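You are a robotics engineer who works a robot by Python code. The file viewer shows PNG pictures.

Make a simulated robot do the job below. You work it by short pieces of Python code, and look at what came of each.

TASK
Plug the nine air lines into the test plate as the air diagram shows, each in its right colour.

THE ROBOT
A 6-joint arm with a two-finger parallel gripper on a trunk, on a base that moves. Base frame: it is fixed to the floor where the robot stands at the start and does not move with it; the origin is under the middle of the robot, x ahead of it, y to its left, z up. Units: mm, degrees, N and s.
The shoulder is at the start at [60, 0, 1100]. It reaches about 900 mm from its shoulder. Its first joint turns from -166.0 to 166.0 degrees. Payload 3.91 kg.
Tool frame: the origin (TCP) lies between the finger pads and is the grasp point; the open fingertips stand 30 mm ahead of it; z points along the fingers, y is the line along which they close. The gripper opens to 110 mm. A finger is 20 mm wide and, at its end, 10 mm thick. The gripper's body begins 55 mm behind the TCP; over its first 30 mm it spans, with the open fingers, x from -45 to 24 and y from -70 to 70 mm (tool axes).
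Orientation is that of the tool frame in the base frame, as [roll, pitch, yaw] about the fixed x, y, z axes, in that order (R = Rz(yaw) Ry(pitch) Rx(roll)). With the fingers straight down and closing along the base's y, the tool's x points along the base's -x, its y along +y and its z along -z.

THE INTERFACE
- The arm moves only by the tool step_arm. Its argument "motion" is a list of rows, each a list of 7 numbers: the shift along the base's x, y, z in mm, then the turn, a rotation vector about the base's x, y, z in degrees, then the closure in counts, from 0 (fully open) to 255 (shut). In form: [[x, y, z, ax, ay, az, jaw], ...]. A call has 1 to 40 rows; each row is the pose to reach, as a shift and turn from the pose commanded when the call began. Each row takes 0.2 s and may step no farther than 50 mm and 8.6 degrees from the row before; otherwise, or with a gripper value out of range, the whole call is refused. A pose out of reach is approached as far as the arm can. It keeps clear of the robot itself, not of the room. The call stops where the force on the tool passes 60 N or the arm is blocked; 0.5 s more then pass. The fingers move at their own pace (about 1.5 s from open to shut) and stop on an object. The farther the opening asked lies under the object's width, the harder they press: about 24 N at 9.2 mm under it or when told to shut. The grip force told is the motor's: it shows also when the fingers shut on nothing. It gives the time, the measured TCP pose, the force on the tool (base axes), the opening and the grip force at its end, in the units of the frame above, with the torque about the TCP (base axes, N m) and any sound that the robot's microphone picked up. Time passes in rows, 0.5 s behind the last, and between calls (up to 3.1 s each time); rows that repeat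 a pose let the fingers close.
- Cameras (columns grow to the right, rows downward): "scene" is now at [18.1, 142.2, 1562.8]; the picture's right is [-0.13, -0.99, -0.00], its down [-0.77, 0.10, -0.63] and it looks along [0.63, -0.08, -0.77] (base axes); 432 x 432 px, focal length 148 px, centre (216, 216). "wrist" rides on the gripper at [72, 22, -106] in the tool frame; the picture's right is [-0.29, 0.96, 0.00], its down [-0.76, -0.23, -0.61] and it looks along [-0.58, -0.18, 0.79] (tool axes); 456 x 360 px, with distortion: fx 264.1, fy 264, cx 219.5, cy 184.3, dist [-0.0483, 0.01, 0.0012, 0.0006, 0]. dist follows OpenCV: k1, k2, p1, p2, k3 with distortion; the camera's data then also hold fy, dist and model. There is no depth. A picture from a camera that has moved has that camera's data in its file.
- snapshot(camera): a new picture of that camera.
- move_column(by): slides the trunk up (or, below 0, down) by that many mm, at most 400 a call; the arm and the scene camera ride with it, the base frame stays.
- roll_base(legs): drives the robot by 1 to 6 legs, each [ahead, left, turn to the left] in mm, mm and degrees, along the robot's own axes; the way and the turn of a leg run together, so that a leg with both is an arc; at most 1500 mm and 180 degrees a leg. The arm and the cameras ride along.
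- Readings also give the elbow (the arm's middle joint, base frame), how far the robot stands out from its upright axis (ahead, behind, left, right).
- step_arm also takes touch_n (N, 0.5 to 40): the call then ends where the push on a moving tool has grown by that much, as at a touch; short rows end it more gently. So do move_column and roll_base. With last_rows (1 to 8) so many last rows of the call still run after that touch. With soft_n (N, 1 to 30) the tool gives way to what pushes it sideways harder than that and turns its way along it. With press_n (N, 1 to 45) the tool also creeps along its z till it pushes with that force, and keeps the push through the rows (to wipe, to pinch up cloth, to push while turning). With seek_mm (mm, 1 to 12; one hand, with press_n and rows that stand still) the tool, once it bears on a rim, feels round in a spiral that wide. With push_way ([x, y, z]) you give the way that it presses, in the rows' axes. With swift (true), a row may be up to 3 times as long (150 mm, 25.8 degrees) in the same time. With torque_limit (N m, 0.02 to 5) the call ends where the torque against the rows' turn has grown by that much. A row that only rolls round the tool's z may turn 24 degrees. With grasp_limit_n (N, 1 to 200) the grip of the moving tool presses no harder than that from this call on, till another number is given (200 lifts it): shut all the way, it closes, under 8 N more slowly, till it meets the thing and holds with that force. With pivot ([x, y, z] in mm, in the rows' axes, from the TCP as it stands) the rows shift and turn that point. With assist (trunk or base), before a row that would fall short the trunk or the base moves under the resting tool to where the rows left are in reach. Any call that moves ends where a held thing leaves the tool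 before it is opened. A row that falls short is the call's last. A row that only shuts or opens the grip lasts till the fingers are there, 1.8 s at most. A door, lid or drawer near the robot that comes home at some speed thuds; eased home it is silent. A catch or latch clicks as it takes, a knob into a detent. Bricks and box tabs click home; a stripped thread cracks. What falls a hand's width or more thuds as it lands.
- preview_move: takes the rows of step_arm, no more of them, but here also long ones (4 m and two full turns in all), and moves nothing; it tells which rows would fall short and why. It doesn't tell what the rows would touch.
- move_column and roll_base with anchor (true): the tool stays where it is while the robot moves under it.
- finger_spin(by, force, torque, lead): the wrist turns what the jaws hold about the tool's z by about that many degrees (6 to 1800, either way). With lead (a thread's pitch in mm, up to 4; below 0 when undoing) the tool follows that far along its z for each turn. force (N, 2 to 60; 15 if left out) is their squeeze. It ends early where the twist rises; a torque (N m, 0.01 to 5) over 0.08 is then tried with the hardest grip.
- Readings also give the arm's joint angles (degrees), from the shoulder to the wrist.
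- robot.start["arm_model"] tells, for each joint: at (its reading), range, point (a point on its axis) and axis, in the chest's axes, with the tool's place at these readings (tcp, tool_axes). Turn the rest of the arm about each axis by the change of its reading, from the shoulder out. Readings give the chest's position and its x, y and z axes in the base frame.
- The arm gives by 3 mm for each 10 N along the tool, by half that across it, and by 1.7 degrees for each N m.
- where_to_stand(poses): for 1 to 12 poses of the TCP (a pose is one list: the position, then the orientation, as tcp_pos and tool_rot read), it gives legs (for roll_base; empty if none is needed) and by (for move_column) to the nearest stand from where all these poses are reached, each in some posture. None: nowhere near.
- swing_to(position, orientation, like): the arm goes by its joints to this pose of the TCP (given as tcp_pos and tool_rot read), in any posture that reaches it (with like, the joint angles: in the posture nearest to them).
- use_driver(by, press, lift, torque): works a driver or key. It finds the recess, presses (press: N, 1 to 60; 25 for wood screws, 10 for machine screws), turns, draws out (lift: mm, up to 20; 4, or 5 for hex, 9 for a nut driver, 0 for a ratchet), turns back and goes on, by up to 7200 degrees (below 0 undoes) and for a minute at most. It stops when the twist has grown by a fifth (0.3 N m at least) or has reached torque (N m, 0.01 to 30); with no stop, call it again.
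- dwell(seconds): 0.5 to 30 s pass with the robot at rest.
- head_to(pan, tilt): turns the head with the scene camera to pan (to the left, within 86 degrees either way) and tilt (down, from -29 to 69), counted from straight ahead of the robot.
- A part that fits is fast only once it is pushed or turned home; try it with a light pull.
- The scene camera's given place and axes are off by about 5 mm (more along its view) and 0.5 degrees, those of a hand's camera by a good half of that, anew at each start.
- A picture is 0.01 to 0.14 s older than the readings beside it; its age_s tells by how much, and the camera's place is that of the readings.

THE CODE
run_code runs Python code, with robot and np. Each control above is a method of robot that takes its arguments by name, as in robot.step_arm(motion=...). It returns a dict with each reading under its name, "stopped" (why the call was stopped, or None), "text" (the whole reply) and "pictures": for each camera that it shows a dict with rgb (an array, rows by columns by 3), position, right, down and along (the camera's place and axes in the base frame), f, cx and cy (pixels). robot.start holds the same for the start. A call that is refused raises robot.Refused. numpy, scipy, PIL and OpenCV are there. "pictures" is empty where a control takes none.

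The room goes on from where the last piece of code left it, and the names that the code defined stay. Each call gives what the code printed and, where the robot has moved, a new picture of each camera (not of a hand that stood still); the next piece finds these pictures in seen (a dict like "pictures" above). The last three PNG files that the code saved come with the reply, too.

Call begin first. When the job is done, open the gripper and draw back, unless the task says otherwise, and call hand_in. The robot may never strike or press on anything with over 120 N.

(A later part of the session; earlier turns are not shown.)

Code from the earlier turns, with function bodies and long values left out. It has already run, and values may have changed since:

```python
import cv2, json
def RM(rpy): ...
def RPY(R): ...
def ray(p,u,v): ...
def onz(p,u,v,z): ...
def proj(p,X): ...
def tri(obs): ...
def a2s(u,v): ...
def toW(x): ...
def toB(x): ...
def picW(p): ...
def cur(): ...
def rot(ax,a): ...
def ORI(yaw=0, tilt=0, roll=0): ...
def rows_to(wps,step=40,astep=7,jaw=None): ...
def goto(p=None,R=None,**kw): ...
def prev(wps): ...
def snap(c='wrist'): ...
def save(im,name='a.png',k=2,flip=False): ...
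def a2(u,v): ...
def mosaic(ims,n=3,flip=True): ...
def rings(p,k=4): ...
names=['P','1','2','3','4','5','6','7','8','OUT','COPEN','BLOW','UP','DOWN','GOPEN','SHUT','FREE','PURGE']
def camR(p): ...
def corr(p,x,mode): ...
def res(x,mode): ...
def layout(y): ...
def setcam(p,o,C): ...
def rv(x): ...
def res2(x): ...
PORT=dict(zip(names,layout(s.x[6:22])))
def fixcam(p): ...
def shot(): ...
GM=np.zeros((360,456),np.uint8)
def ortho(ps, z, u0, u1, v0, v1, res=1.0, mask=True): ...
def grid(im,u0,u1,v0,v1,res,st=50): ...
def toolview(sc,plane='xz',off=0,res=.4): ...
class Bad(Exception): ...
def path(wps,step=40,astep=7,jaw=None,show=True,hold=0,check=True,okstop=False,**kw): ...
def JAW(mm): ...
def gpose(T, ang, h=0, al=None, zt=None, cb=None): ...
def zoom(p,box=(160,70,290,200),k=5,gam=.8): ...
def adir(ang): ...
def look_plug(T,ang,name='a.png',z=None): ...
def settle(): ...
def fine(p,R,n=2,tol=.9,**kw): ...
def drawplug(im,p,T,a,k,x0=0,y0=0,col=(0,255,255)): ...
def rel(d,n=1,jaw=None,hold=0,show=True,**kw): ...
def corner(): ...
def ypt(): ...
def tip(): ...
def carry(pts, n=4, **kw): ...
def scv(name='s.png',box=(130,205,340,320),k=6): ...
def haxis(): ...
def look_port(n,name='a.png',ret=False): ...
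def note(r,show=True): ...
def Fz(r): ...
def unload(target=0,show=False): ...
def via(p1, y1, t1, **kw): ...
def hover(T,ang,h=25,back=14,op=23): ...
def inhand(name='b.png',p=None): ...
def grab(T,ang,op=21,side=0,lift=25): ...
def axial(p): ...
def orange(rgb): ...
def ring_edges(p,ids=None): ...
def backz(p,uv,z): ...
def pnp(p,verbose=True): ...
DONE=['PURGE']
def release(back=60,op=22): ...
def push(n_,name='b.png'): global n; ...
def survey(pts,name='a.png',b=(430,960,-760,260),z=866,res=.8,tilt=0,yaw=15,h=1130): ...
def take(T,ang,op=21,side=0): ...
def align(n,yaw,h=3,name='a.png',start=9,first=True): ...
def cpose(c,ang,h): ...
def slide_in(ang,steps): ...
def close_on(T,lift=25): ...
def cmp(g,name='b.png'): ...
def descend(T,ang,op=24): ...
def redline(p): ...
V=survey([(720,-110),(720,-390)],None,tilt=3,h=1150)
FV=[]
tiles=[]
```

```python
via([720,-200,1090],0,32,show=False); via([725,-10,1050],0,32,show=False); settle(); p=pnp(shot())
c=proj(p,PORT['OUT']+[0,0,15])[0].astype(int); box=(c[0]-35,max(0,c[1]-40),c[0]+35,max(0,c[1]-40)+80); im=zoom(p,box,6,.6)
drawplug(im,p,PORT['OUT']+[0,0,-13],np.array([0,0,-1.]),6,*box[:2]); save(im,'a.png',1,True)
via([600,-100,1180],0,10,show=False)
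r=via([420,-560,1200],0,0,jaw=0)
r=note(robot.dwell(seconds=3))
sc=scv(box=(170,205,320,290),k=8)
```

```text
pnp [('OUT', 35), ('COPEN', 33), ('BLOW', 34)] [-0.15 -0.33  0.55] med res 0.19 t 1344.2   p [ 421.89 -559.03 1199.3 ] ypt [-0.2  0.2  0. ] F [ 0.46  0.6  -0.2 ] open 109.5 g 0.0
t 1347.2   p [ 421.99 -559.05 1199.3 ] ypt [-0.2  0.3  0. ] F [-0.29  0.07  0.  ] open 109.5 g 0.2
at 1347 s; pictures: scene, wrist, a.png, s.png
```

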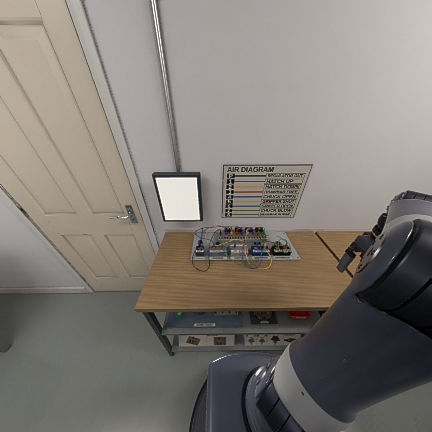

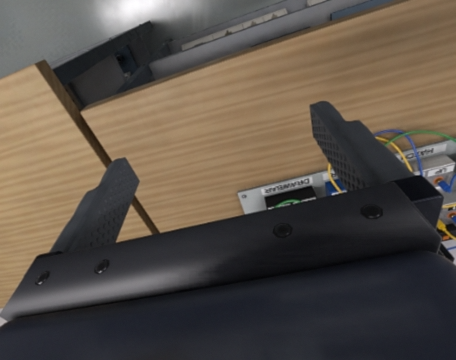

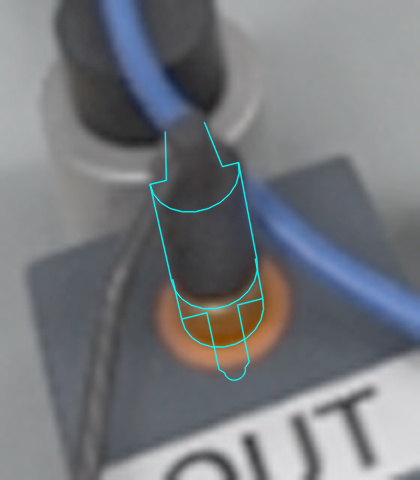

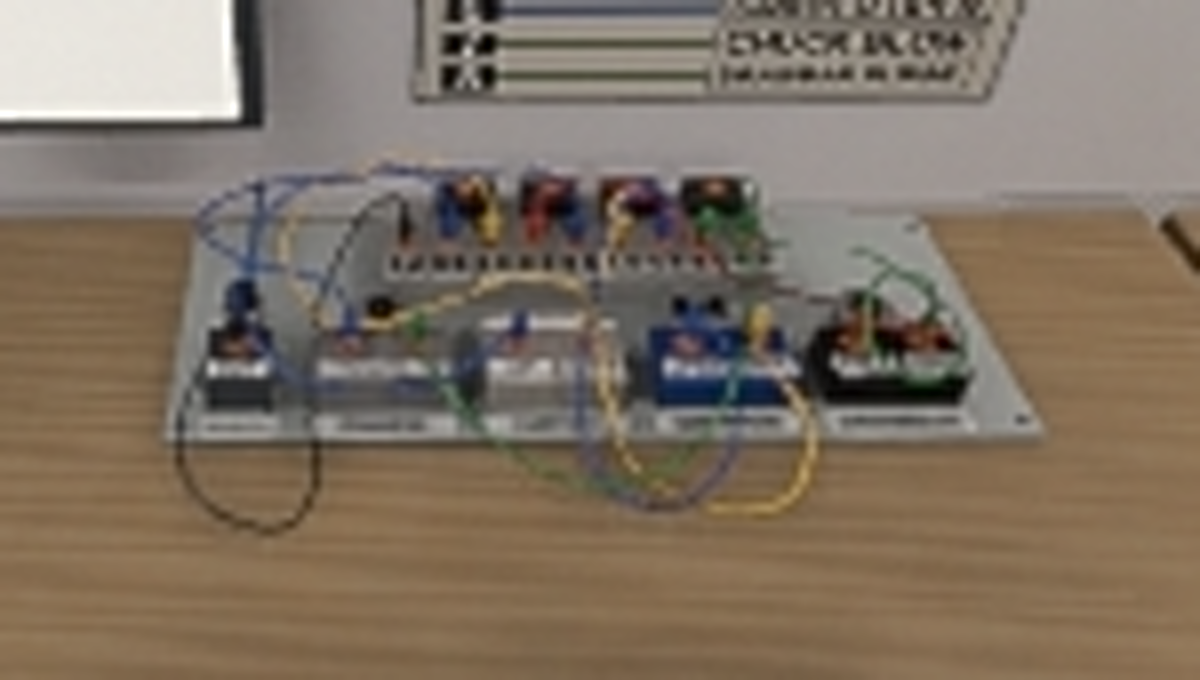

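Request:
hand_in()

```text
Handed in.
```

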